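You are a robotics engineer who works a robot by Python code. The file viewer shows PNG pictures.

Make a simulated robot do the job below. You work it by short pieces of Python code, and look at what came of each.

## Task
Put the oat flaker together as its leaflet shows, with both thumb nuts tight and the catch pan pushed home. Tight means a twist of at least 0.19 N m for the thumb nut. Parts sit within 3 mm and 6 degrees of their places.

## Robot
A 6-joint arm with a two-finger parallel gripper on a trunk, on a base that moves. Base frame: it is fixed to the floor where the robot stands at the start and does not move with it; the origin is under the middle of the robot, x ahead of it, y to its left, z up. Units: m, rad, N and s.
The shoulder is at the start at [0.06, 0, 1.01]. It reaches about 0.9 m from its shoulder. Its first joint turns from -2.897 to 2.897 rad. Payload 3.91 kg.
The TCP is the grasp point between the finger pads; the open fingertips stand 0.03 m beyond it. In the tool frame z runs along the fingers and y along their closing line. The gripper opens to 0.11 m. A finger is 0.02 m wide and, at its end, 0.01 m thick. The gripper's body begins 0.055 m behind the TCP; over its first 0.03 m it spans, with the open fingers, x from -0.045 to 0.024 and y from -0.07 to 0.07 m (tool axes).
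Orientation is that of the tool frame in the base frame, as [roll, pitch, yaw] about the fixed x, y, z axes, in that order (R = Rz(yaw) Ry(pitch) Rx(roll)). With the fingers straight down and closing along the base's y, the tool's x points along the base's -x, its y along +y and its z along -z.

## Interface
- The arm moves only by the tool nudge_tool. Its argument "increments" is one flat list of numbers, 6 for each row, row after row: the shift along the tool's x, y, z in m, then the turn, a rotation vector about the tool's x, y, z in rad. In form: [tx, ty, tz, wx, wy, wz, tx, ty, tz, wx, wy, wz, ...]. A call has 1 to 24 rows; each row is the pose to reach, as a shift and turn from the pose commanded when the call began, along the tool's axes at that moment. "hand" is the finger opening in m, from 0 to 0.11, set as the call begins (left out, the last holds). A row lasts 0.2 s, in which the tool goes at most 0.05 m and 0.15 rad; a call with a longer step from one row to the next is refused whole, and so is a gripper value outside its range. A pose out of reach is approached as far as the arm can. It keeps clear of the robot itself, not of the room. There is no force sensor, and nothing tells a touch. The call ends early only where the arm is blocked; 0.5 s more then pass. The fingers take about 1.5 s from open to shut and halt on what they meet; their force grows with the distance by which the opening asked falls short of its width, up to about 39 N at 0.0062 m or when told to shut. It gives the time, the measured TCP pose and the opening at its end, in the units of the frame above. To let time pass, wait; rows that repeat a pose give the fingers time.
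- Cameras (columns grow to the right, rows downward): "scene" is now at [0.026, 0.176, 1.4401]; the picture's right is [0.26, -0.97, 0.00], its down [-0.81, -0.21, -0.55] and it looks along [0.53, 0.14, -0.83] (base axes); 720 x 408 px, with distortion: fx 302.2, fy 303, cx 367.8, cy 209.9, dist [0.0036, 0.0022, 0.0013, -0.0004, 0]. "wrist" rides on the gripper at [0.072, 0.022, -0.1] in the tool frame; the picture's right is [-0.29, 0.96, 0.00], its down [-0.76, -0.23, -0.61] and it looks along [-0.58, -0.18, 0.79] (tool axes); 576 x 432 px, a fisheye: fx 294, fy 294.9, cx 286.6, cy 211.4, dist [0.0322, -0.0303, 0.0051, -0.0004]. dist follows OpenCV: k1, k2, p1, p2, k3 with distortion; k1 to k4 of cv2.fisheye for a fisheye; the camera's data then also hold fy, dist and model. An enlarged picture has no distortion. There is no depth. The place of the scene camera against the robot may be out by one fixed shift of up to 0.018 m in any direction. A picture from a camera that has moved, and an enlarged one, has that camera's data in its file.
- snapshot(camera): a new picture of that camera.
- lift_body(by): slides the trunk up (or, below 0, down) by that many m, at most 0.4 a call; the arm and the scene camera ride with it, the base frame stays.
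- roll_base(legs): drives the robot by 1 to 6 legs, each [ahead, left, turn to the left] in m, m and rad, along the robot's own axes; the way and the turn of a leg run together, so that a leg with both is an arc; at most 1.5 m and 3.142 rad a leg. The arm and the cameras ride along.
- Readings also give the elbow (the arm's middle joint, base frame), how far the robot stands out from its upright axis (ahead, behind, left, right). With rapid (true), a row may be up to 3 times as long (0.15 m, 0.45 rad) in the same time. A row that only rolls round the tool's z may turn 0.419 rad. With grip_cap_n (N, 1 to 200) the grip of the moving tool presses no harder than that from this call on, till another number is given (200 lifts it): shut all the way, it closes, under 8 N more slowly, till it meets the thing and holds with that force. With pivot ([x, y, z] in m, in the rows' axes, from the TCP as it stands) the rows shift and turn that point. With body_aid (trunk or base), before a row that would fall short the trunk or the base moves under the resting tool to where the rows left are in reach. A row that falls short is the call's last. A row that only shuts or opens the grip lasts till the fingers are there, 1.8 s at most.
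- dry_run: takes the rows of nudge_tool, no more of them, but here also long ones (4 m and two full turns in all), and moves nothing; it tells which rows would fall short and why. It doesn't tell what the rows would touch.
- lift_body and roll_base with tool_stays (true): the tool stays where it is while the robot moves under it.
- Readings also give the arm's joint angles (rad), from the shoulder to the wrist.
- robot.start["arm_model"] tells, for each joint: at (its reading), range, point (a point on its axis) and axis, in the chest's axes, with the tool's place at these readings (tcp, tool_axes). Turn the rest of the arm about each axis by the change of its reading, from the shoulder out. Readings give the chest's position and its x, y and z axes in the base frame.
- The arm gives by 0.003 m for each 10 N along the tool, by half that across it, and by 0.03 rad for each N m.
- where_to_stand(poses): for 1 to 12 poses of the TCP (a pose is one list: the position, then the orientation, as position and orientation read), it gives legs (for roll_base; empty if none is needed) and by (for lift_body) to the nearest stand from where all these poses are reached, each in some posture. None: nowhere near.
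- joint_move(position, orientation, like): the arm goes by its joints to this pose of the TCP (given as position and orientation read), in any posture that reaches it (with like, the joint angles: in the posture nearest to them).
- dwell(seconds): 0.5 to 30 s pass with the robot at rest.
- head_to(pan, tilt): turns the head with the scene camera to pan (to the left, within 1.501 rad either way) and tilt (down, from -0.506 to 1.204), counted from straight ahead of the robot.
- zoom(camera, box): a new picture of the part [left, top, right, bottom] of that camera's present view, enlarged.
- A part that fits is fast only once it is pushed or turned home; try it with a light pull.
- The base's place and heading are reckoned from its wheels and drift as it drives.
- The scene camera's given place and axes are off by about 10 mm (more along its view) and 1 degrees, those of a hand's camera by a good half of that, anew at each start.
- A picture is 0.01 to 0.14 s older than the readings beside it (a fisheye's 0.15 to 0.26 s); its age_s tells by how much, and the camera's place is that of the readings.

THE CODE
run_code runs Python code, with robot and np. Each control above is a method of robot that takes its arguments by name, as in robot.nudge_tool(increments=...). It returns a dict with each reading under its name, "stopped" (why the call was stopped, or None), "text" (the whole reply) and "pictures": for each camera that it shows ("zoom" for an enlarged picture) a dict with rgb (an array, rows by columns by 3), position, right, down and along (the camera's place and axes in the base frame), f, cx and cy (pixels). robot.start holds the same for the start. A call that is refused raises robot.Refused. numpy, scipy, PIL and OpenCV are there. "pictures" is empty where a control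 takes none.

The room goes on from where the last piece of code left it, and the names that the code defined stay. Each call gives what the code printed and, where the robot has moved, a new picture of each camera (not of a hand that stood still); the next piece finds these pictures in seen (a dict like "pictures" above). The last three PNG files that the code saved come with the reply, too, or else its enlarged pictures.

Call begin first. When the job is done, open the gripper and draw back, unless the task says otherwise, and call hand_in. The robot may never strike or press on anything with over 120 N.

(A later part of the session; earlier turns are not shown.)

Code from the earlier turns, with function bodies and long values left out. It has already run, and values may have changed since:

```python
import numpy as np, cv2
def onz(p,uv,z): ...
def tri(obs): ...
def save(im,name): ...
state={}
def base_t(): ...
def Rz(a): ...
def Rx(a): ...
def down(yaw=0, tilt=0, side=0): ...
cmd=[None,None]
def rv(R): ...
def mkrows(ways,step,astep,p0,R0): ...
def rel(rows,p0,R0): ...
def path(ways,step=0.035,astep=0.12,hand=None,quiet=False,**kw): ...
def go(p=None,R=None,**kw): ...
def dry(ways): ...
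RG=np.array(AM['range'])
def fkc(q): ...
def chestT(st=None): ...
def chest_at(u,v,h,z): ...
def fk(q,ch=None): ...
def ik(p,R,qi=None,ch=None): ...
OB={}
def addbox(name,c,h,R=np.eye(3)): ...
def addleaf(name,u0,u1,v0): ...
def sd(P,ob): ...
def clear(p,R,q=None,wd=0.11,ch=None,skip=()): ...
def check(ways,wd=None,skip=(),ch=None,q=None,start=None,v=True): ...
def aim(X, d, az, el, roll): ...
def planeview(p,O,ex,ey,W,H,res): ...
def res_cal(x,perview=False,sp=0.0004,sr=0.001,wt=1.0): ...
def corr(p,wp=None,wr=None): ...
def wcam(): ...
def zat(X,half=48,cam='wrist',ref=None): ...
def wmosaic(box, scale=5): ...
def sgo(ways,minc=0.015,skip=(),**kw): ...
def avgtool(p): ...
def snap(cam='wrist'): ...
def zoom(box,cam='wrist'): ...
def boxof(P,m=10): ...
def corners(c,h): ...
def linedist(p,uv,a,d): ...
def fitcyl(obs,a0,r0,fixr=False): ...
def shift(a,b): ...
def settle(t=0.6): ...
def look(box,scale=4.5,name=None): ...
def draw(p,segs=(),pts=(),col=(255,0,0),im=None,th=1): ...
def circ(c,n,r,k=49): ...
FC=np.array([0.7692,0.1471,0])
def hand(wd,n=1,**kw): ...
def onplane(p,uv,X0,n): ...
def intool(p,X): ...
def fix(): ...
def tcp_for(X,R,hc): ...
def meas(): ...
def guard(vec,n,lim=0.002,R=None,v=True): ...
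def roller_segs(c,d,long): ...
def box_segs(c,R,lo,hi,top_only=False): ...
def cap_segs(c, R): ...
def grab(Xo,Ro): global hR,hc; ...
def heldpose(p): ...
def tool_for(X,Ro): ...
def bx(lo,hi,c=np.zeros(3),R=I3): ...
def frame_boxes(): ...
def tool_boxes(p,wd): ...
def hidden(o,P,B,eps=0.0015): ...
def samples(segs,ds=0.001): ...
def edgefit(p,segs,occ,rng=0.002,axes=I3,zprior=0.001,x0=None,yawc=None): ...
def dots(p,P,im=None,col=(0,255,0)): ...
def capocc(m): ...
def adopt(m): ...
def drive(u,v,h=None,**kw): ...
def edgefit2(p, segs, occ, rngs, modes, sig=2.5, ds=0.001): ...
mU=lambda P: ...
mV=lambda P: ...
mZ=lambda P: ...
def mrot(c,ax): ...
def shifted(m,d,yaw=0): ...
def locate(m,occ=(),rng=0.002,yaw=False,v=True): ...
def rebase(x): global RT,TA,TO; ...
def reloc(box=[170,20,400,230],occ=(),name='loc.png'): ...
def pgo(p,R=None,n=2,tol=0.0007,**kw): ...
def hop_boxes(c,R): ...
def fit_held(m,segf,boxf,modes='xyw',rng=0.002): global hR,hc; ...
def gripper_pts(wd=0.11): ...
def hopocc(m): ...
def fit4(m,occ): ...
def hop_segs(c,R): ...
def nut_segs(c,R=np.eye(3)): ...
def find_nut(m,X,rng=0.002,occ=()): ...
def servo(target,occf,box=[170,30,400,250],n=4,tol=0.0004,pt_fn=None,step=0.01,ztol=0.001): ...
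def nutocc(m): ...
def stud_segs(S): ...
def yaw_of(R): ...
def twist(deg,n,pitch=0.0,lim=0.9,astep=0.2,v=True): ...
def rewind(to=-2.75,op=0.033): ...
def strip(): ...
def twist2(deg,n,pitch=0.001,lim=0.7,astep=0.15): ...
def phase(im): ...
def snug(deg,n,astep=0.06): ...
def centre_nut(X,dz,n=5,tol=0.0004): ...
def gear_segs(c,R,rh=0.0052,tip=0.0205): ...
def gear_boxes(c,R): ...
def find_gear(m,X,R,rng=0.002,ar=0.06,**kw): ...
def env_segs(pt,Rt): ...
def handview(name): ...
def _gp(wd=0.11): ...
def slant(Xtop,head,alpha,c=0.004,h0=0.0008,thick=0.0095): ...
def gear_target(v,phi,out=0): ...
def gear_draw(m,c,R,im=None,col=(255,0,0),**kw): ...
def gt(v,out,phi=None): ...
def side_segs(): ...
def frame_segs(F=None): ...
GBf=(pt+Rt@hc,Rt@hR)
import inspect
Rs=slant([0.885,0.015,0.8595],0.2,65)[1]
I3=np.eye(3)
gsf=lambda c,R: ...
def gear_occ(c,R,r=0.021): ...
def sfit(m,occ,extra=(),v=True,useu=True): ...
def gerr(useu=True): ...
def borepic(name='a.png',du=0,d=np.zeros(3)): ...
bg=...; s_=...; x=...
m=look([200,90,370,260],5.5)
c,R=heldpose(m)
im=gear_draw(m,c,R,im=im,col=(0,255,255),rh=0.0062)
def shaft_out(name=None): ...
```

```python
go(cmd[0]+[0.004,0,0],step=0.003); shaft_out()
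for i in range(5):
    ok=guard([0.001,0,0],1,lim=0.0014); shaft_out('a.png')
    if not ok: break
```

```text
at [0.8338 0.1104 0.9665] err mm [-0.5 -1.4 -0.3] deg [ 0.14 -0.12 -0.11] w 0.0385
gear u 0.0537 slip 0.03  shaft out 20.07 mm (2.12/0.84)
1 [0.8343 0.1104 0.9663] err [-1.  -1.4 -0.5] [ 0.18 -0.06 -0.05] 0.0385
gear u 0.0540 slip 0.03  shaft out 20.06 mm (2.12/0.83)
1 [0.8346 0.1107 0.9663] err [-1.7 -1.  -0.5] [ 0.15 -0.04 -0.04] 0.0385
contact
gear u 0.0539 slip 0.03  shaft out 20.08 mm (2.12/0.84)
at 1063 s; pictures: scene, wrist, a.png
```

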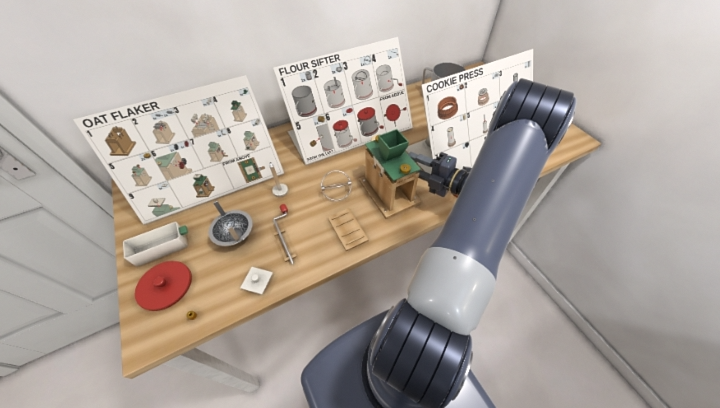

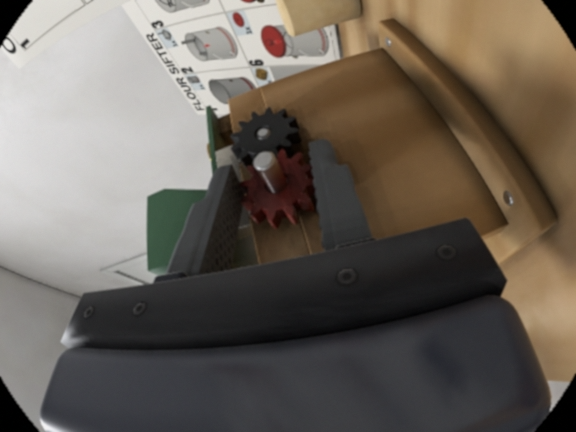

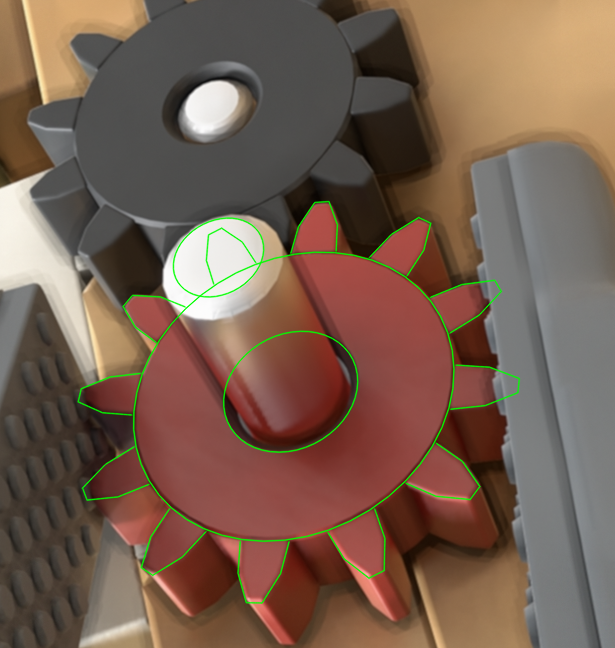

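```python
go(cmd[0]+[0,-0.001,-0.0003],step=0.003); shaft_out()
for i in range(4):
    ok=guard([0.0008,0,0],1,lim=0.002); shaft_out('a.png')
    if not ok: break
```

```text
at [0.8339 0.1104 0.9665] err mm [-2.5 -0.3  0. ] deg [ 0.17 -0.04 -0.  ] w 0.0385
gear u 0.0540 slip 0.03  shaft out 20.09 mm (2.14/0.84)
1 [0.8352 0.1108 0.9663] err [-1.9  0.  -0.2] [ 0.13 -0.04  0.13] 0.0385
gear u 0.0546 slip 0.03  shaft out 20.15 mm (2.11/0.83)
1 [0.836  0.1117 0.9663] err [-1.9  1.  -0.2] [ 0.1  -0.05  0.26] 0.0385
gear u 0.0553 slip 0.03  shaft out 20.18 mm (2.08/0.83)
1 [0.8359 0.1121 0.967 ] err [-2.8  1.4  0.5] [ 0.09 -0.06  0.25] 0.0385
contact
gear u 0.0552 slip 0.03  shaft out 20.23 mm (2.10/0.84)
at 1069 s; pictures: scene, wrist, a.png
```

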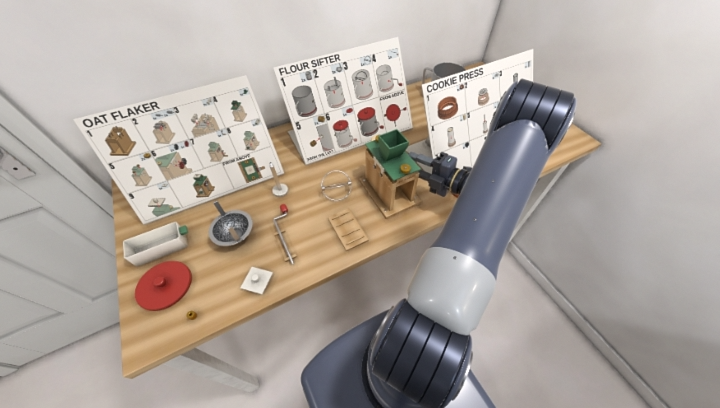

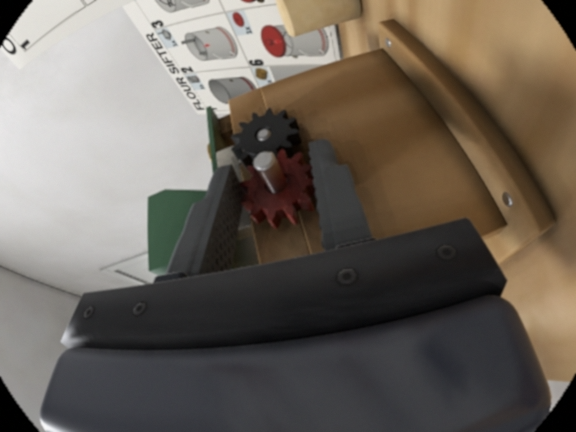

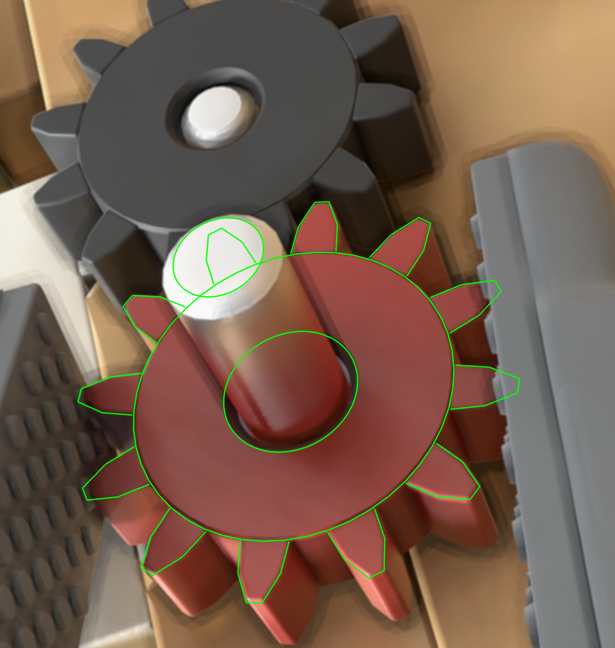

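```python
go(cmd[0]+[-0.0042,0.0006,0],step=0.002); shaft_out()
m=look([200,90,370,260],4.5);GRf=heldpose(m);print(GRf[0]-FC)
hand(0.048)
go(cmd[0]+[0.012,-0.004,0],step=0.006)
m=look([190,70,380,260],5)
im=gear_draw(m,*GBf,col=(255,255,0));im=gear_draw(m,*GRf,im=im,col=(0,255,255),rh=0.0062);save(im,'a.png')
OB['gearR']=(FC+[0.049,-0.018,0.9648],np.array([0.005,0.0205,0.0205]),I3)
```

```text
at [0.8338 0.111  0.9676] err mm [-0.8 -0.4  1.1] deg [ 0.2   0.04 -0.12] w 0.0385
gear u 0.0535 slip 0.03  shaft out 20.05 mm (2.08/0.82)
[ 0.0534 -0.0184  0.9646]
width 0.0475
at [0.8435 0.108  0.9667] err mm [-3.   0.6  0.2] deg [-0.3   0.31 -0.1 ] w 0.0476
at 1073 s; pictures: scene, wrist, a.png
```

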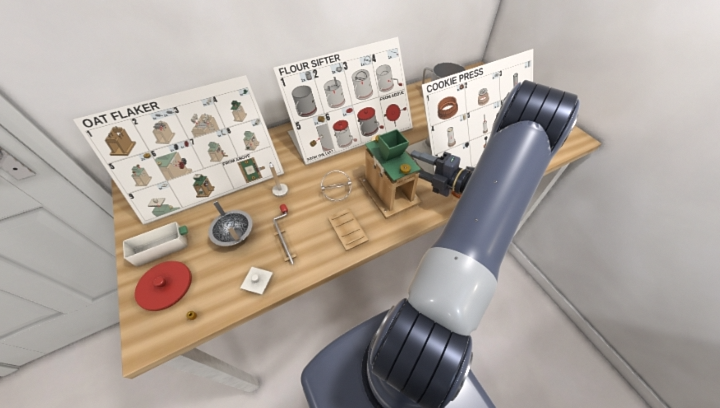

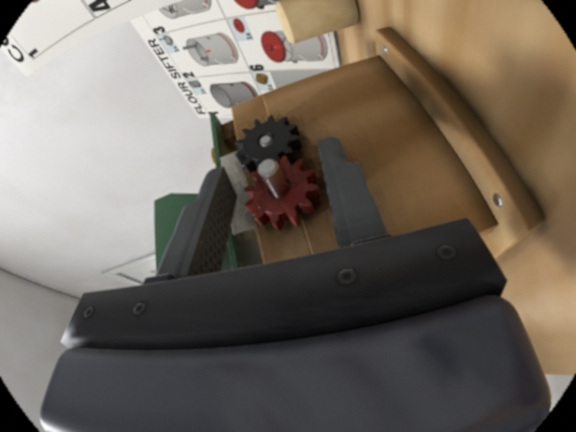

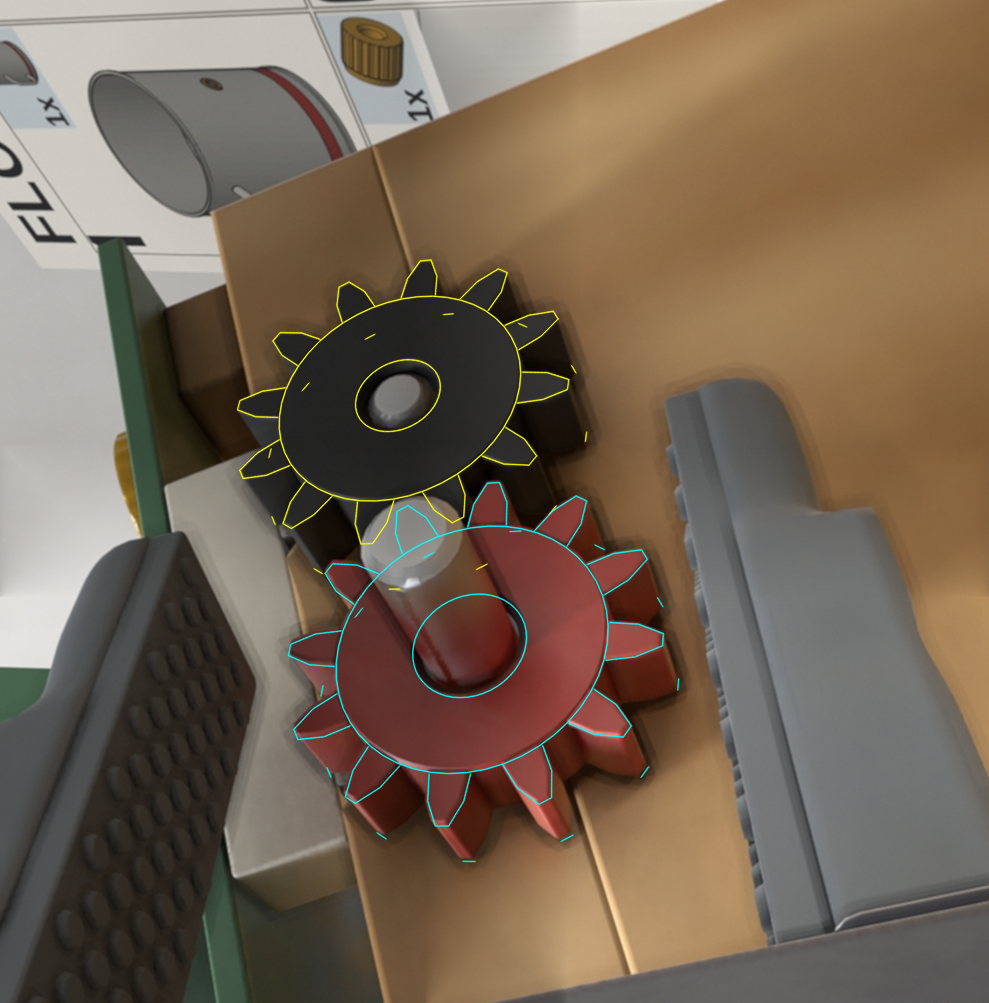

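```python
p1,R1=cmd[0].copy(),cmd[1].copy()
ways=[(p1+[0.012,-0.02,0],R1),(p1+[0.035,-0.09,0.01],R1),(np.array([0.886,-0.02,0.98]),Rs),(np.array([0.886,-0.03,1.03]),down(180,35)),(np.array([0.88,-0.04,1.12]),down(-179))]
sgo(ways[:2],minc=0.002,step=0.02)
sgo(ways[2:],minc=0.012)
sgo([(np.array([0.88,-0.04,1.12]),down(-90)),(np.array([0.88,-0.04,1.12]),down(0))])
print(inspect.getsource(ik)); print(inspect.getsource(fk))
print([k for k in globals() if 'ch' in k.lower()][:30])
```

```text
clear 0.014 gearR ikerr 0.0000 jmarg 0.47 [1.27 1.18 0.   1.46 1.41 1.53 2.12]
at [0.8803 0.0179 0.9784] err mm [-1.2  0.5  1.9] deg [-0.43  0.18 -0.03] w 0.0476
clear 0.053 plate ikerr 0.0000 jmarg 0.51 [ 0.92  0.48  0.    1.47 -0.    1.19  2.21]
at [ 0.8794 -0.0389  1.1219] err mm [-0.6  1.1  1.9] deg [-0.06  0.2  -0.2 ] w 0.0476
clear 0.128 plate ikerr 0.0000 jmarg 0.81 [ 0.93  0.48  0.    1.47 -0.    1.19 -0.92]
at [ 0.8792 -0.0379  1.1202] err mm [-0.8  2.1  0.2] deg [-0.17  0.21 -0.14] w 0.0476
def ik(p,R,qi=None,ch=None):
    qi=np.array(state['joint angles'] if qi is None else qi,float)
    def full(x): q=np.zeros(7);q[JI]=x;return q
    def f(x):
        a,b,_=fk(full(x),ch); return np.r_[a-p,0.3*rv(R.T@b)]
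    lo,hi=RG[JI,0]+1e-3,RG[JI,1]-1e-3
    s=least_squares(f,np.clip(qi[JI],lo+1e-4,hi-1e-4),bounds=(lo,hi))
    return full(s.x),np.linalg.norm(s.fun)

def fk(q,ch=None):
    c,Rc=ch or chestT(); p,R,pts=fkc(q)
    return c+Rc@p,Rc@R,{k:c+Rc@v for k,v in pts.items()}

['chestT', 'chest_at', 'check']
at 1087 s; pictures: scene, wrist
```

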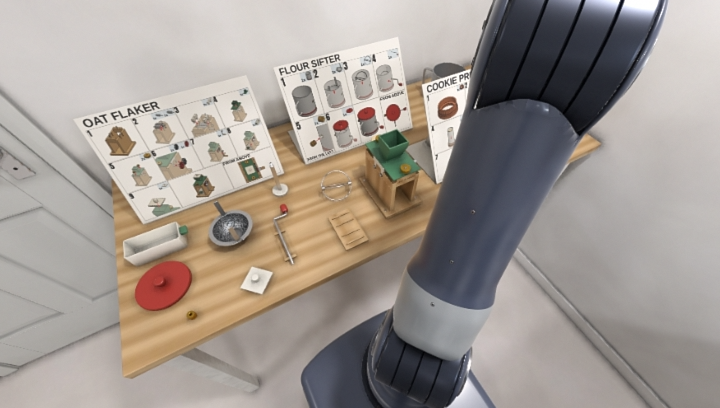

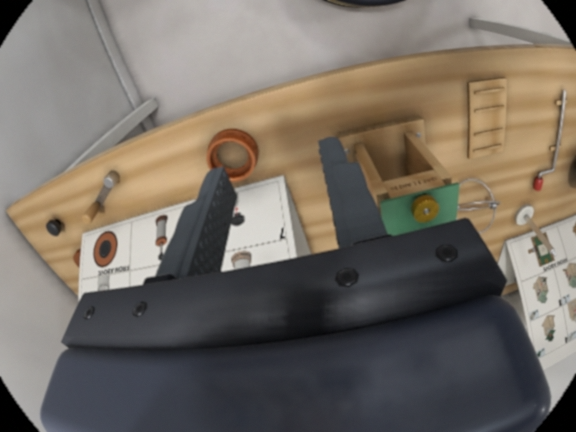

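```python
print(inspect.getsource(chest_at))
HUB=np.array([1.181,0.014,0.875])
for head in (21,13):
  pk2=slant(HUB,head,65,c=0.006,h0=0.007,thick=0.025)
  for bu,bv in [(0.8,-0.4),(0.85,-0.42),(0.9,-0.42),(0.95,-0.44),(1.0,-0.44)]:
    ch=chest_at(bu,bv,1.14) if len(inspect.signature(chest_at).parameters)>=3 else None
    q,e=ik(*pk2,[1.26,1.16,0,1.72,1.76,1.07,0.28],ch)
    print(head,bu,bv,np.round(q,2),round(e,4),clear(*pk2,q,0.04,ch,skip=('chub','table','chandle')))
print(RG)
```

```text
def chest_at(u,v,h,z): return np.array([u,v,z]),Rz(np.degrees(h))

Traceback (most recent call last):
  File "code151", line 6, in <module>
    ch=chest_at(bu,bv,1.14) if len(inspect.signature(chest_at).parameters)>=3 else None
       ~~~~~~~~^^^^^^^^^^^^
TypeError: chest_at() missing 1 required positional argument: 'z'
at 1087 s; pictures: none, as the robot has not moved
```

```python
print(chestT(),base_t())
c0,Rc0=chestT();b0=base_t()
def chs(bu,bv): return c0+[bu-b0[0],bv-b0[1],0],Rc0
for head in (21,13):
  pk2=slant(HUB,head,65,c=0.006,h0=0.007,thick=0.025)
  for bu,bv in [(0.8,-0.4),(0.85,-0.42),(0.9,-0.42),(0.95,-0.44),(1.0,-0.44)]:
    ch=chs(bu,bv)
    q,e=ik(*pk2,[1.26,1.16,0,1.72,1.76,1.07,0.28],ch)
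    print(head,bu,bv,np.round(q,2),round(e,4),clear(*pk2,q,0.04,ch,skip=('chub','table','chandle')))
print(RG)
```

```text
(array([ 0.528 , -0.3675,  1.1402]), array([[-0.0087, -1.    ,  0.0003],
       [ 1.    , -0.0087,  0.0003],
       [-0.0003,  0.0003,  1.    ]])) [ 0.5283 -0.3696  1.5768]
21 0.8 -0.4 [1.24 1.29 0.   1.33 1.32 1.21 0.56] 0.0 (np.float64(0.05342616453691691), 'cookie')
21 0.85 -0.42 [1.15 1.25 0.   1.48 1.44 1.15 0.46] 0.0 (np.float64(0.05342616453691691), 'cookie')
21 0.9 -0.42 [1.1  1.21 0.   1.64 1.54 1.12 0.32] 0.0 (np.float64(0.05342616453691691), 'cookie')
21 0.95 -0.44 [0.99 1.2  0.   1.74 1.7  1.1  0.22] 0.0 (np.float64(0.05342616453691691), 'cookie')
21 1.0 -0.44 [0.91 1.19 0.   1.87 1.84 1.11 0.09] 0.0 (np.float64(0.05342616453691691), 'cookie')
13 0.8 -0.4 [1.23 1.26 0.   1.44 1.48 1.13 0.49] 0.0 (np.float64(0.056739159833818345), 'cookie')
13 0.85 -0.42 [1.15 1.22 0.   1.58 1.61 1.09 0.38] 0.0 (np.float64(0.056739159833818345), 'cookie')
13 0.9 -0.42 [1.09 1.2  0.   1.73 1.73 1.09 0.23] 0.0 (np.float64(0.056739159833818345), 'cookie')
13 0.95 -0.44 [0.97 1.19 0.   1.83 1.9  1.09 0.13] 0.0 (np.float64(0.056739159833818345), 'cookie')
13 1.0 -0.44 [0.87 1.2  0.   1.94 2.05 1.13 0.  ] 0.0 (np.float64(0.056739159833818345), 'cookie')
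[[-2.8623  2.8623]
 [-1.4661  2.0595]
 [ 0.      0.    ]
 [ 0.0349  2.6529]
 [-2.8623  2.8623]
 [-2.0071  2.0071]
 [-3.002   3.002 ]]
at 1087 s; pictures: none, as the robot has not moved
```

```python
sgo((np.array([0.68,-0.04,1.15]),down(0)))
drive(0.88,-0.39)
sgo([(np.array([0.88,-0.02,1.15]),down(0)),(np.array([0.77,0.10,1.125]),down(0))])
b=reloc()
print(base_t())
sgo([(np.array([0.80,0.0,1.14]),down(0)),(np.array([1.1,0.0,1.1]),down(0)),(np.array([1.21,0.02,0.97]),down(10))],hand=0.11)
c1=look([150,40,420,230],5,'a.png')
```

```text
clear 0.127 nutF ikerr 0.0000 jmarg 0.81 [ 0.53  0.1   0.    1.85 -0.    1.2  -0.52]
at [ 0.6761 -0.038   1.1526] err mm [-3.9  2.   2.6] deg [-0.17  0.21 -0.14] w 0.0476
base [ 0.8834 -0.3911  1.5768] tool [ 1.0321 -0.0589  1.1522]
clear 0.033 hopper ikerr 0.0000 jmarg 0.79 [-0.25  0.48  0.    1.46 -0.    1.21  0.26]
at [0.7732 0.0955 1.1269] err mm [ 3.2 -4.5  1.9] deg [-0.   -0.21 -0.14] w 0.0476
frame seen off by [ 5.12 -1.02] score 1.34/0.74 n=929
frame seen off by [ 0.13  0.16 -4.87] score 2.15/0.96 n=931
[ 0.8808 -0.3897  1.5817]
clear 0.034 chandle ikerr 0.0000 jmarg 0.81 [ 0.77  0.8   0.    1.46  0.    0.88 -0.94]
at [1.2131 0.0199 0.9716] err mm [ 3.1 -0.1  1.6] deg [-0.22 -0.07 -0.12] w 0.1101
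at 1101 s; pictures: scene, wrist, loc.png, a.png
```

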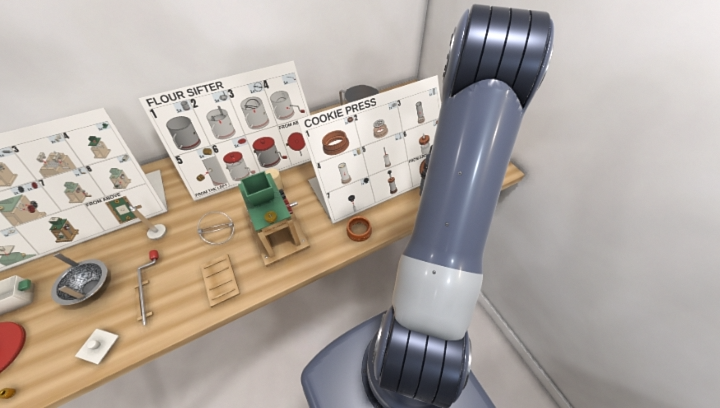

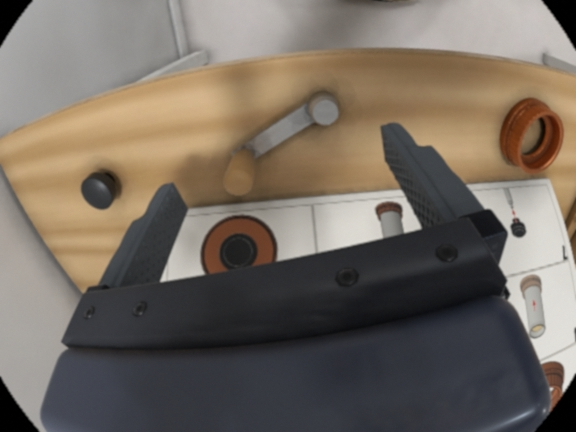

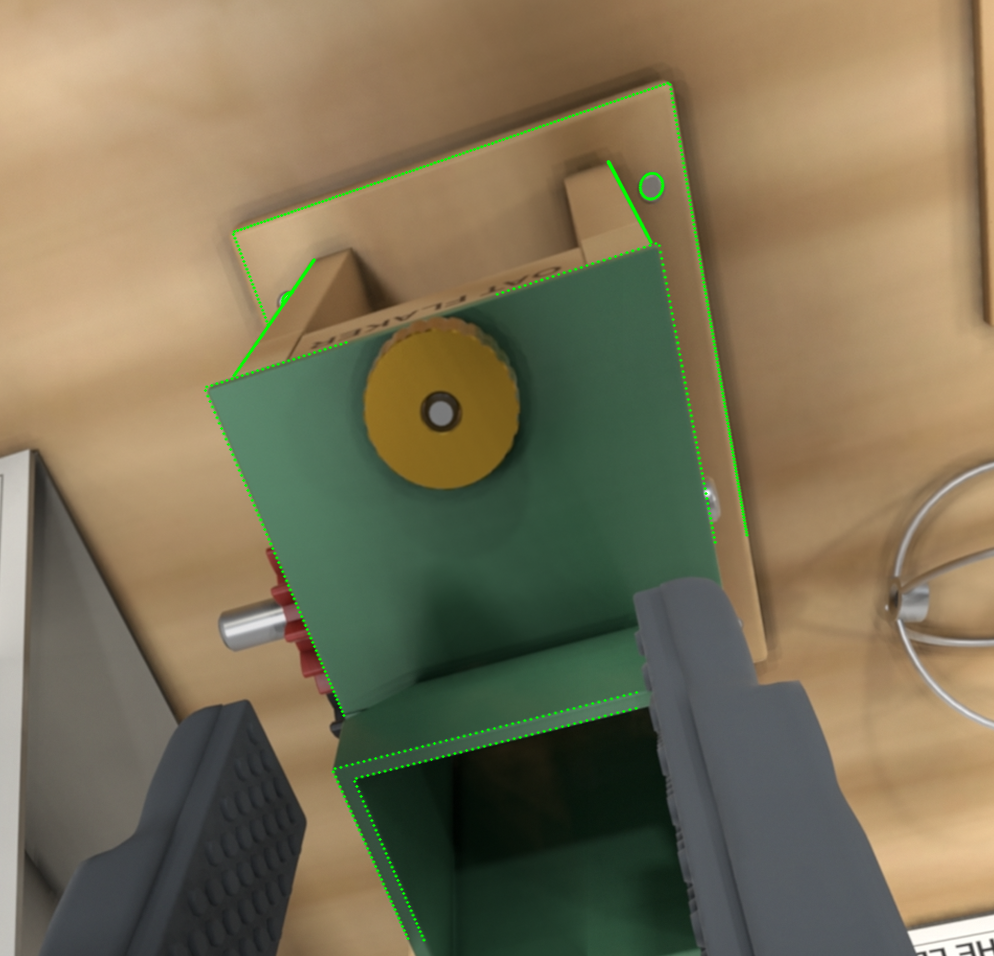

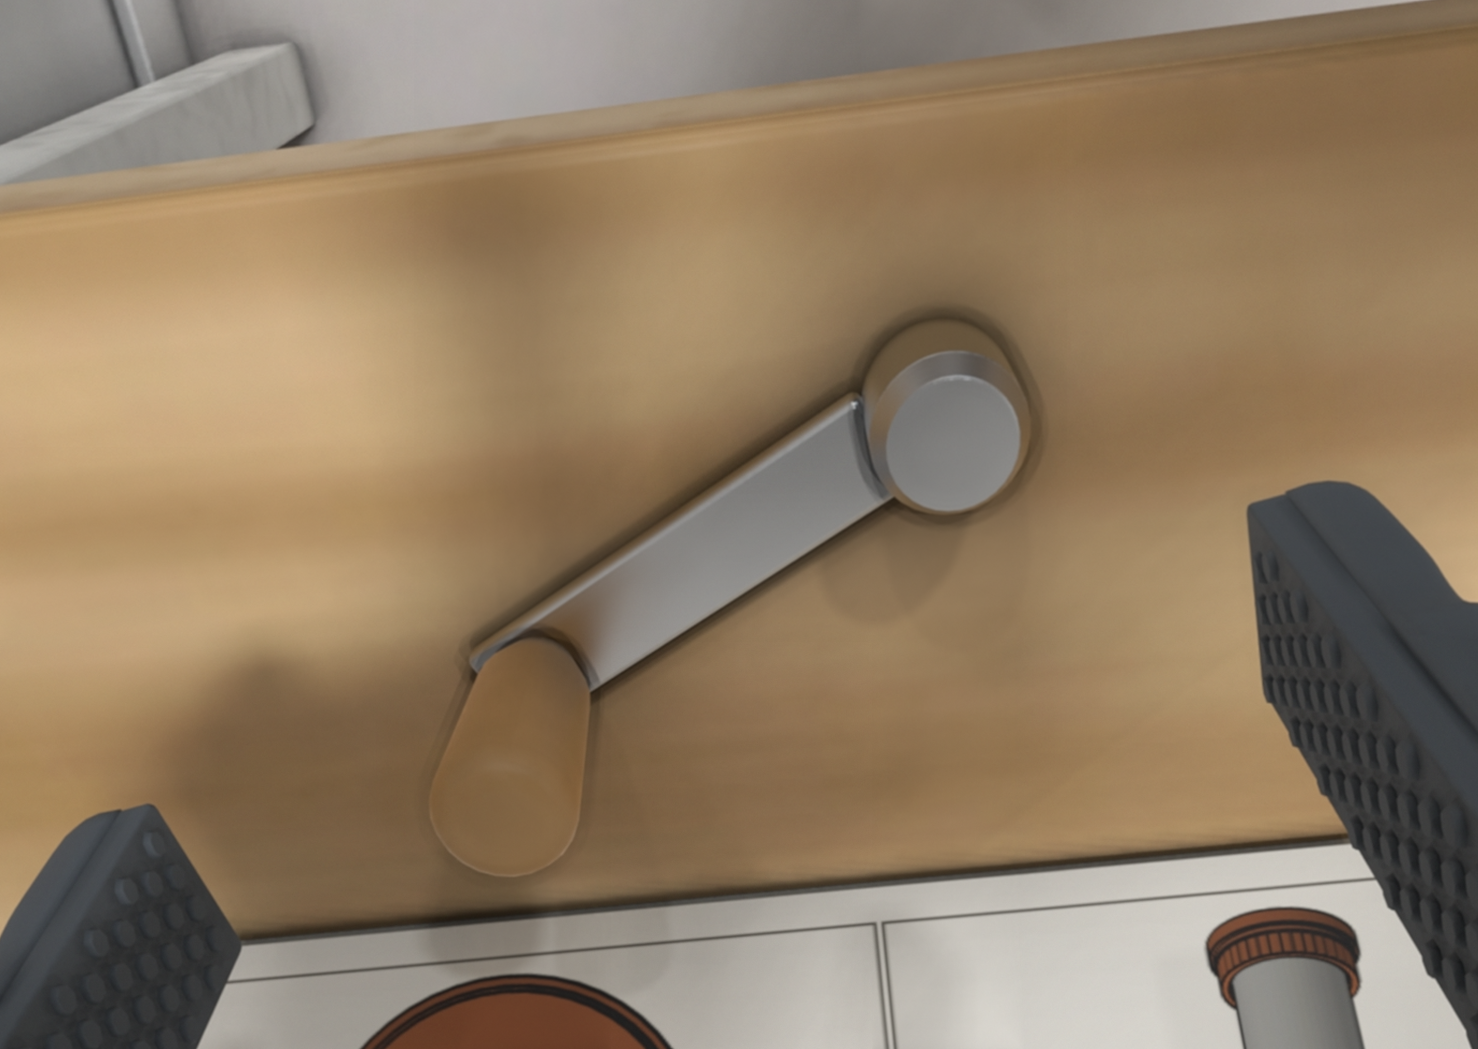

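```python
HUB=onz(c1,[953,443],0.875);print(HUB)
pk2=slant(HUB,21,65,c=0.006,h0=0.007,thick=0.025)
hand(0.04)
ways=[(np.array([1.2,-0.05,1.06]),down(10)),(np.array([1.2,-0.05,1.06]),down(-80)),(np.array([1.2,-0.05,1.06]),down(-159)),(np.array([1.2,-0.04,1.02]),down(201,35)),(pk2[0]+[0,-0.0,0.09],pk2[1]),(pk2[0]+[0,0,0.035],pk2[1])]
sgo(ways,minc=0.008)
fix()
c2=look([220,80,470,270],5,'a.png')
```

```text
[1.1791 0.0151 0.875 ]
width 0.0402
clear 0.016 chub ikerr 0.0000 jmarg 0.84 [1.19 1.12 0.   1.67 1.43 1.16 0.39]
at [ 1.1855 -0.0009  0.9124] err mm [ 0.2 -0.2 -1.3] deg [0.01 0.07 0.16] w 0.0402
at 1113 s; pictures: scene, wrist, a.png
```

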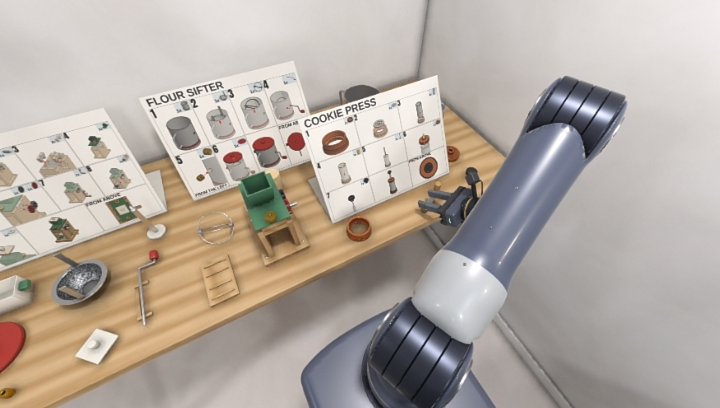

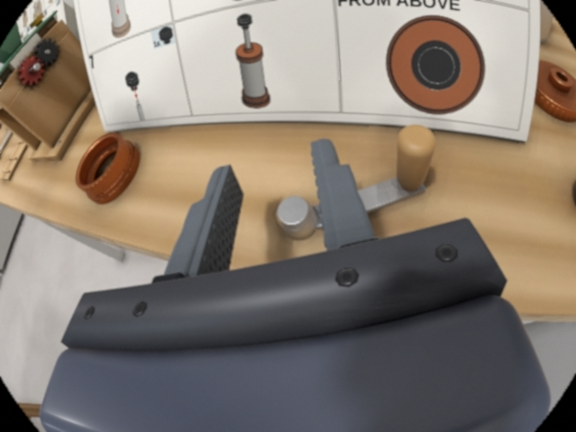

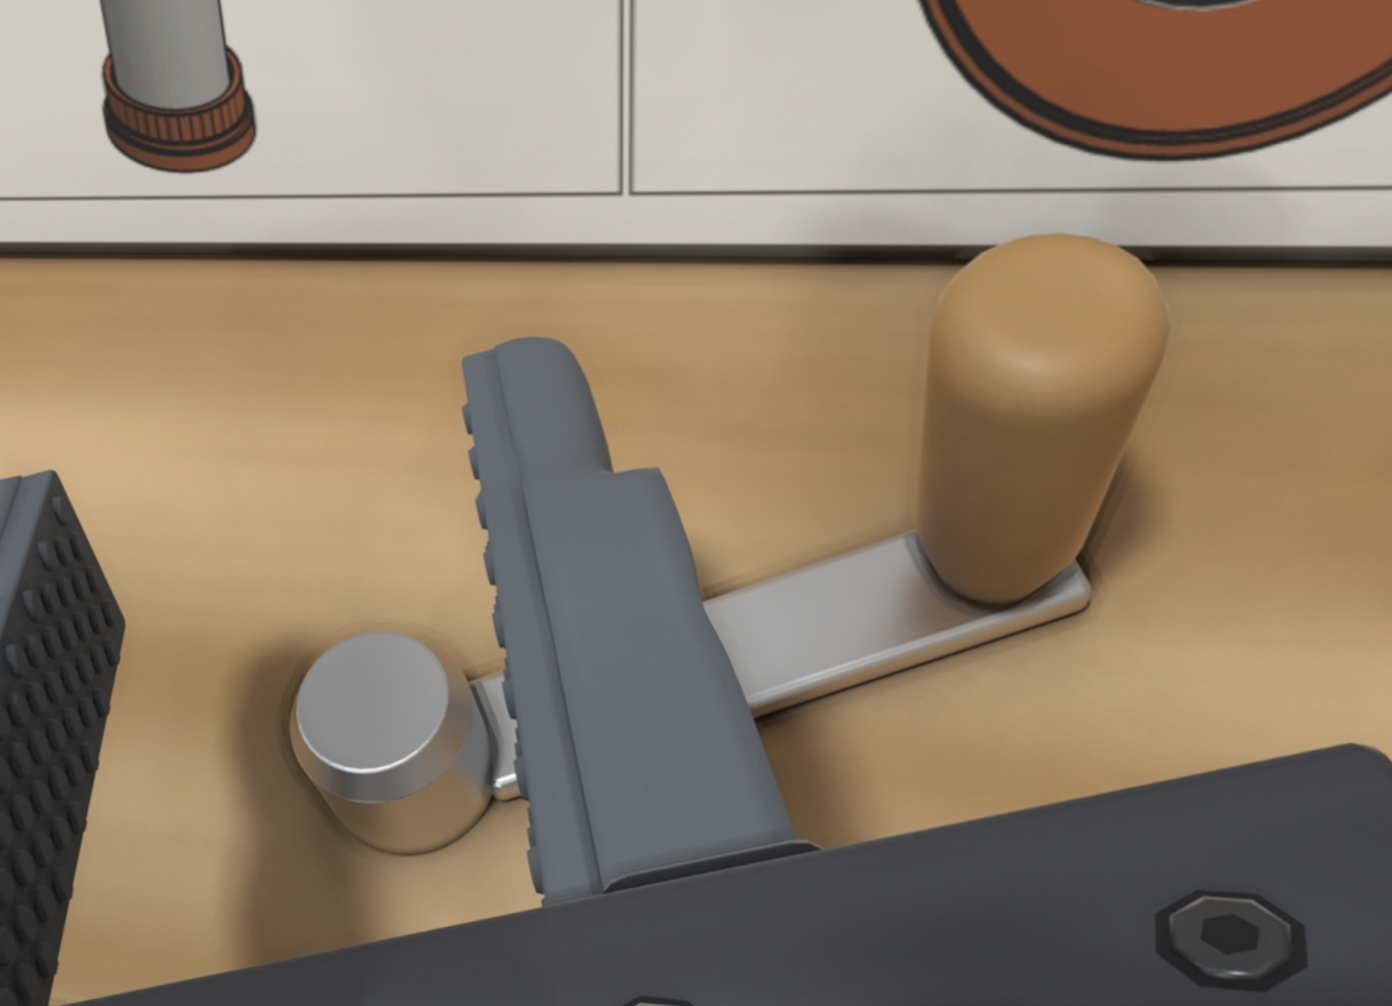

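```python
def tr(a,b): 
    r=tri([(c1,a),(c2,b)]) if len(inspect.signature(tri).parameters)==1 else tri(c1,a,c2,b); return r
print('hubtop',tr([953,443],[373,702]))
print('handle top',tr([505,812],[1055,290]))
print('arm corner near hub front',tr([855,401],[497,785]))
print('arm corner end front',tr([474,660],[1086,592]))
for uv in ([886,450],[1020,436],[958,375],[945,512]): print(onz(c1,uv,0.8715))
for uv in ([297,710],[448,692],[383,632],[362,772]): print(onz(c2,uv,0.8715))
print('base front',onz(c1,[945,319],0.8502),onz(c2,[405,854],0.8502))
```

```text
hubtop (array([1.178 , 0.0188, 0.8638]), [array([ 0.2, -0.8]), array([ 0.4, -0.8])])
handle top (array([1.2449, 0.0508, 0.8999]), [array([-5.7,  5.7]), array([-11.2,   7.9])])
arm corner near hub front (array([1.1907, 0.017 , 0.846 ]), [array([ 0.1, -0.3]), array([ 0.2, -0.3])])
arm corner end front (array([1.2579, 0.0537, 0.8425]), [array([ 0.3, -0.4]), array([ 0.5, -0.5])])
[1.1879 0.0162 0.8715]
[1.1698 0.0163 0.8715]
[1.1779 0.0074 0.8715]
[1.1802 0.0257 0.8715]
[1.1719 0.0132 0.8715]
[1.1892 0.0175 0.8715]
[1.1798 0.0243 0.8715]
[1.1815 0.0066 0.8715]
base front [1.1773 0.0058 0.8502] [1.1821 0.0047 0.8502]
at 1113 s; pictures: none, as the robot has not moved
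```

```python
ZT=0.8502
for nm,cc,pts in (('c1',c1,[[855,401],[474,660],[600,683],[885,499]]),('c2',c2,[[497,785],[1080,580],[470,683],[912,535]])):
    print(nm,[np.round(onz(cc,p,ZT+0.0045)[:2],4) for p in pts])
print(onz(c2,[1088,606],ZT),onz(c2,[757,717],ZT),onz(c2,[503,799],ZT))
CK=dict(r=0.011,H=0.0218,rt=0.009,ch=0.003,w=0.007,t=0.005,x0=0.0102,x1=0.082,L=0.075,hr=0.0095,hh=0.05)
def arc(c,R,r,a0,a1,n=24):
    a=np.radians(np.linspace(a0,a1,n));return c+(np.c_[np.cos(a),np.sin(a),0*a]*r)@R.T
def cyl_sil(c0,c1,r0,r1,cam):
    n=(c1-c0)/np.linalg.norm(c1-c0);d=cam-c0;d=d-n*(d@n);D=np.linalg.norm(d);d/=D;s_=np.cross(n,d);ca=r0/D;sa=np.sqrt(1-ca*ca)
    return [np.array([c0+r0*(ca*d+k*sa*s_),c1+r1*(ca*d+k*sa*s_)]) for k in(1,-1)],d
def crank_segs(c,R,cam=None,handle=False):
    # c: centre of the hub's inner (socket) face; R: x along arm, z along hub axis outward
    K=CK;n=R[:,2];T=lambda *p:c+R@np.array(p)
    S=[circ(T(0,0,K['H']),n,K['rt'])]
    if cam is not None:
        sl,d=cyl_sil(c,T(0,0,K['H']-K['ch']),K['r'],K['r'],cam);S+=sl
        a=np.degrees(np.arctan2(d@R[:,1],d@R[:,0]))
        S+=[arc(c,R,K['r'],a-80,a+55),arc(T(0,0,K['H']-K['ch']),R,K['r'],a-95,a+95)]
        if handle: S+=cyl_sil(T(K['L'],0,0.008),T(K['L'],0,K['hh']-0.005),0.008,K['hr'],cam)[0]
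    w,t=K['w'],K['t']
    S+=[np.array([T(K['x0'],-w,0),T(K['x1'],-w,0)]),np.array([T(K['x0'],w,t),T(0.066,w,t)]),np.array([T(K['x0'],-w,t),T(K['x1'],-w,t)])]
    return S
CR=(np.array([1.1805,0.0155,ZT]),Rz(28.6))
im2=draw(c2,crank_segs(*CR,cam=c2['position'],handle=True),col=(255,0,0))
im1=draw(c1,crank_segs(CR[0]+[-0.0015,0.001,0],CR[1],cam=c1['position'],handle=True),col=(255,0,0))
save(im2[200:900,250:1220],'a.png');save(im1[280:920,380:1100],'b.png')
```

```text
c1 [array([1.191 , 0.0144]), array([1.2548, 0.0481]), array([1.2353, 0.0544]), array([1.1875, 0.0292])]
c2 [array([1.1928, 0.0136]), array([1.2554, 0.048 ]), array([1.1867, 0.0268]), array([1.2367, 0.0526])]
[1.257  0.0472 0.8502] [1.2215 0.0283 0.8502] [1.1928 0.0136 0.8502]
at 1113 s; pictures: a.png, b.png
```

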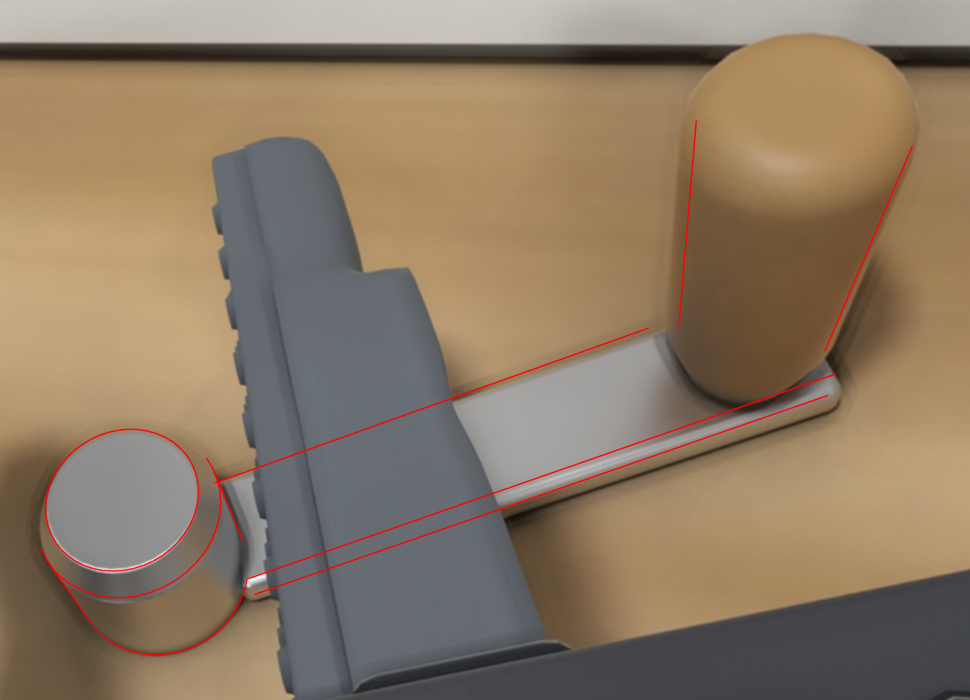

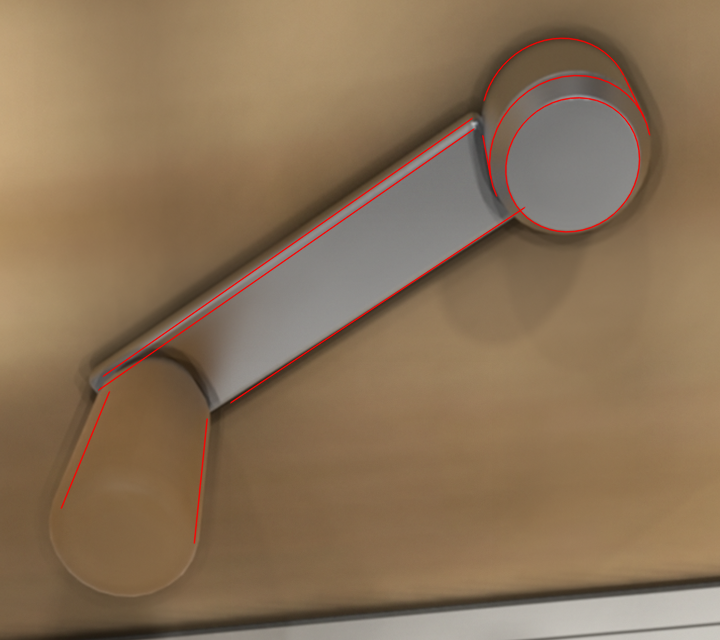

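```python
CK.update(w=0.0075,ch=0.0039,hr=0.0104,H=0.022)
def find_crank(m,X,R,rng=0.002):
    x,s_,bg,P=edgefit2(m,crank_segs(X,R,m['position'],True),tool_boxes(m,state['gripper_width']),[(rng,rng/6)]*2+[(0.03,0.006)],[mU,mV,mrot(X,[0,0,1.])],ds=0.0005)
    print('crank fit',np.round(x*1000,2),'%.2f/%.2f'%(s_,bg));return X+[x[0],x[1],0],Rz(np.degrees(x[2]))@R
CR=find_crank(c2,CR[0],Rz(27.8));hd=np.degrees(rv(CR[1]))[2];print(CR[0],hd)
pk2=slant(CR[0],hd-7,65,c=0.0025,h0=0.0063,thick=0)
go(pk2[0]+[0,0,0.02],pk2[1],step=0.01)
go(pk2[0]+[0,0,0.003],pk2[1],step=0.006)
CB=[220,70,460,250]
m=look(CB,5);CR=find_crank(m,*CR);print(CR[0],np.degrees(rv(CR[1]))[2])
pt,Rt=m['tool'];print('hub in tool',(CR[0]-pt)@Rt,'nominal',(CR[0]-slant(CR[0],hd-7,65,c=0.0025,h0=0.0063,thick=0)[0])@pk2[1])
save(draw(m,crank_segs(*CR,cam=m['position'],handle=True),col=(255,0,0)),'a.png')
```

```text
crank fit [ 0.16 -0.37 -4.69] 1.81/0.86
[1.1807 0.0151 0.8502] 27.530999563159877
at [ 1.1871 -0.0042  0.8992] err mm [-0.7 -0.1  1. ] deg [ 0.34  0.01 -0.26] w 0.0402
at [ 1.1878 -0.0045  0.8822] err mm [ 0.  -0.5  1. ] deg [ 0.3  -0.06 -0.25] w 0.0402
crank fit [-2.49 -1.42  3.74] 1.80/0.79
[1.1782 0.0137 0.8502] 27.745532336480363
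hub in tool [-0.0197 -0.0033  0.0325] nominal [-0.0168  0.      0.0304]
at 1116 s; pictures: scene, wrist, a.png
```

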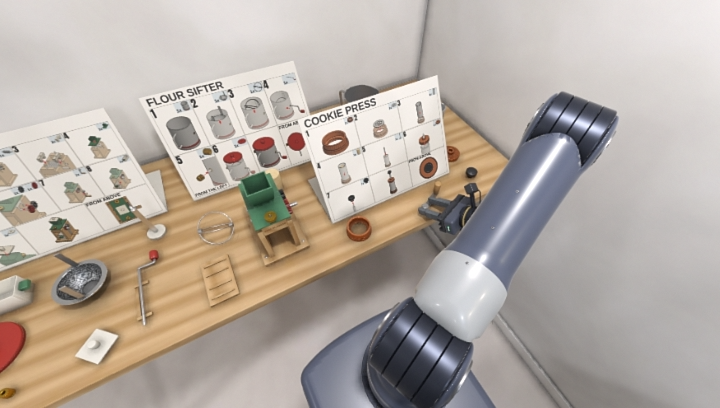

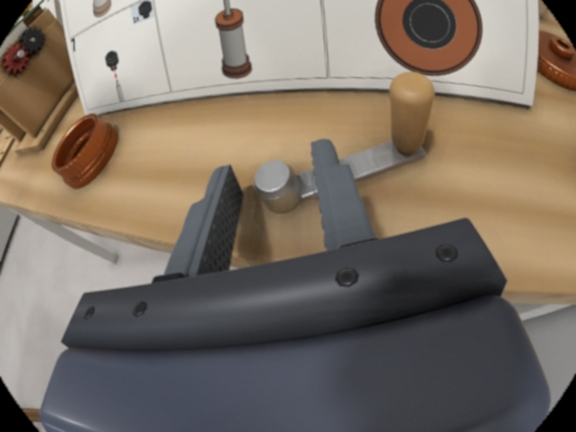

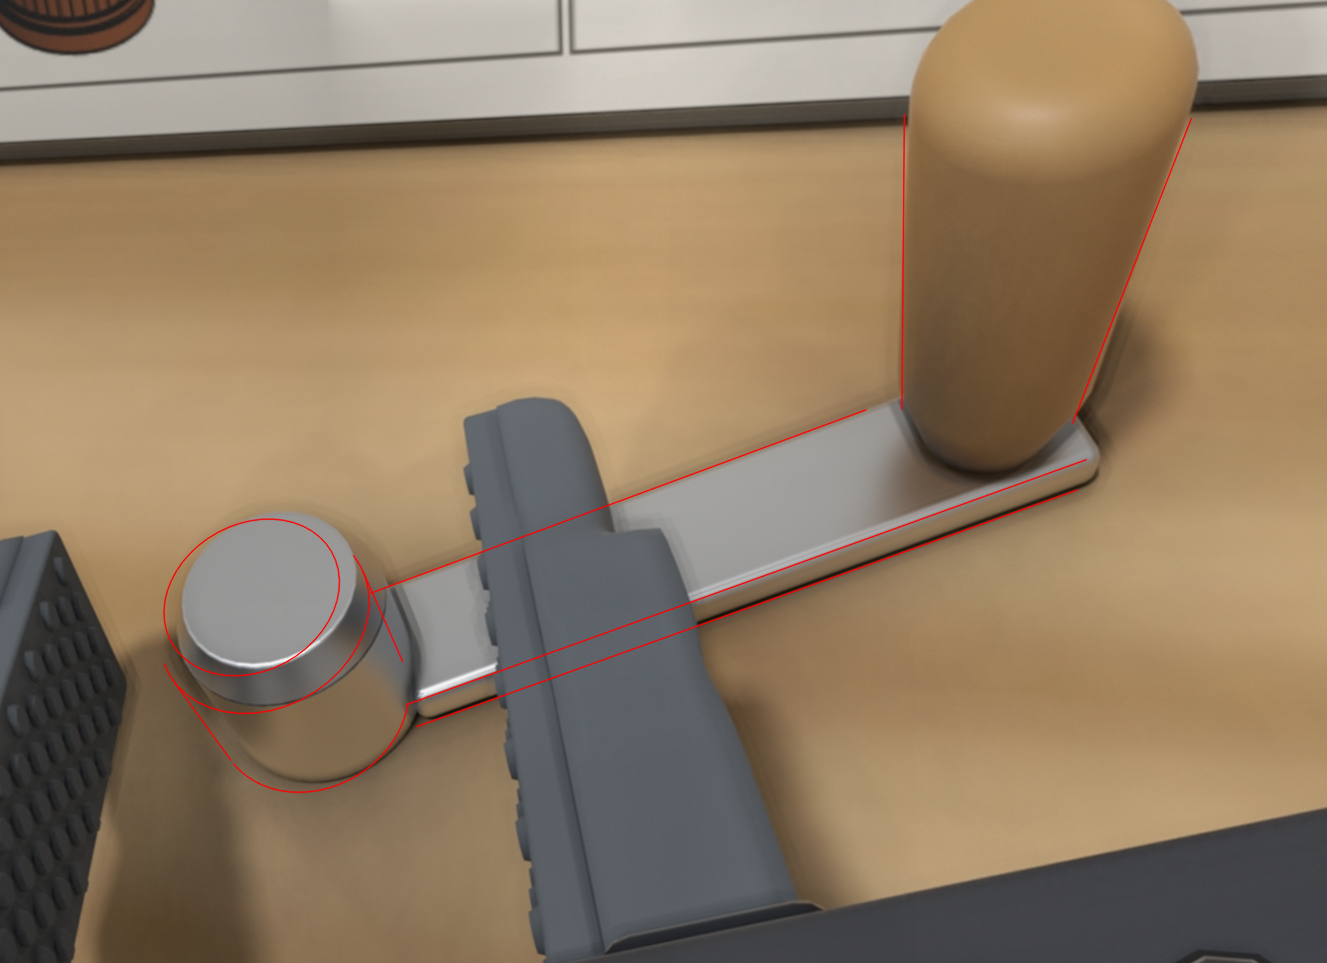

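```python
def hub_segs(c,R,cam): return crank_segs(c,R,cam)[:5]
def arm_segs(c,R,cam): return crank_segs(c,R,cam)[5:7]
def find_crank(m,X,R,rng=0.003):
    tb=tool_boxes(m,state['gripper_width'])
    x,s_,bg,P=edgefit2(m,hub_segs(X,R,m['position']),tb,[(rng,0.0002)]*2,[mU,mV],ds=0.0003,sig=2)
    X=X+[x[0],x[1],0]
    y,s2,b2,P=edgefit2(m,arm_segs(X,R,m['position']),tb,[(0.03,0.002)],[mrot(X,[0,0,1.])],ds=0.0005,sig=2)
    print('crank fit',np.round(x*1000,2),np.degrees(y),'%.2f/%.2f'%(s_,bg));return X,Rz(np.degrees(y[0]))@R
CR=find_crank(m,*CR);CR=find_crank(m,*CR);print(CR[0],np.degrees(rv(CR[1]))[2])
print('hub in tool',(CR[0]-pt)@Rt)
save(draw(m,crank_segs(*CR,cam=m['position'],handle=True),col=(255,0,0))[300:850,100:1200],'a.png')
```

```text
crank fit [1.45 1.25] [-0.4684] 1.83/0.80
crank fit [ 0.15 -0.19] [0.2116] 1.83/0.80
[1.1798 0.0148 0.8502] 27.488775624537364
hub in tool [-0.0195 -0.0014  0.0329]
at 1116 s; pictures: a.png
```

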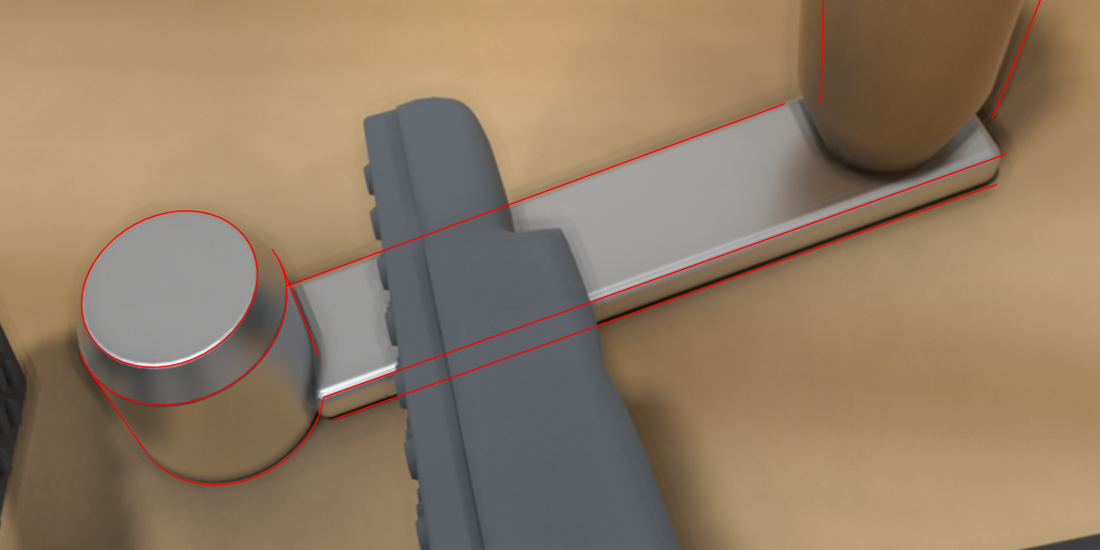

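```python
CK.update(L=0.0735,x1=0.081)
pk2=slant(CR[0],hd-7,65,c=0.0025,h0=0.0063,thick=0)
e=pk2[0]-pt;print(e)
go(cmd[0]+e*0.85,step=0.004)
m=look(CB,5);CR=find_crank(m,*CR);pt,Rt=m['tool'];print(CR[0],'hub in tool',(CR[0]-pt)@Rt,'corner z',(pt+Rt@[-0.01,0,0.03])[2]-ZT)
save(draw(m,crank_segs(*CR,cam=m['position'],handle=True),col=(255,0,0))[200:850,0:1200],'a.png')
```

```text
[-0.0016  0.0008 -0.0034]
at [ 1.1854 -0.004   0.8793] err mm [-1.1 -0.6  1. ] deg [ 0.39  0.03 -0.15] w 0.0402
crank fit [-0.48 -0.7 ] [0.] 1.94/0.85
[1.1793 0.0141 0.8502] hub in tool [-0.018  -0.0005  0.0302] corner z 0.007318710360783687
at 1117 s; pictures: scene, wrist, a.png
```

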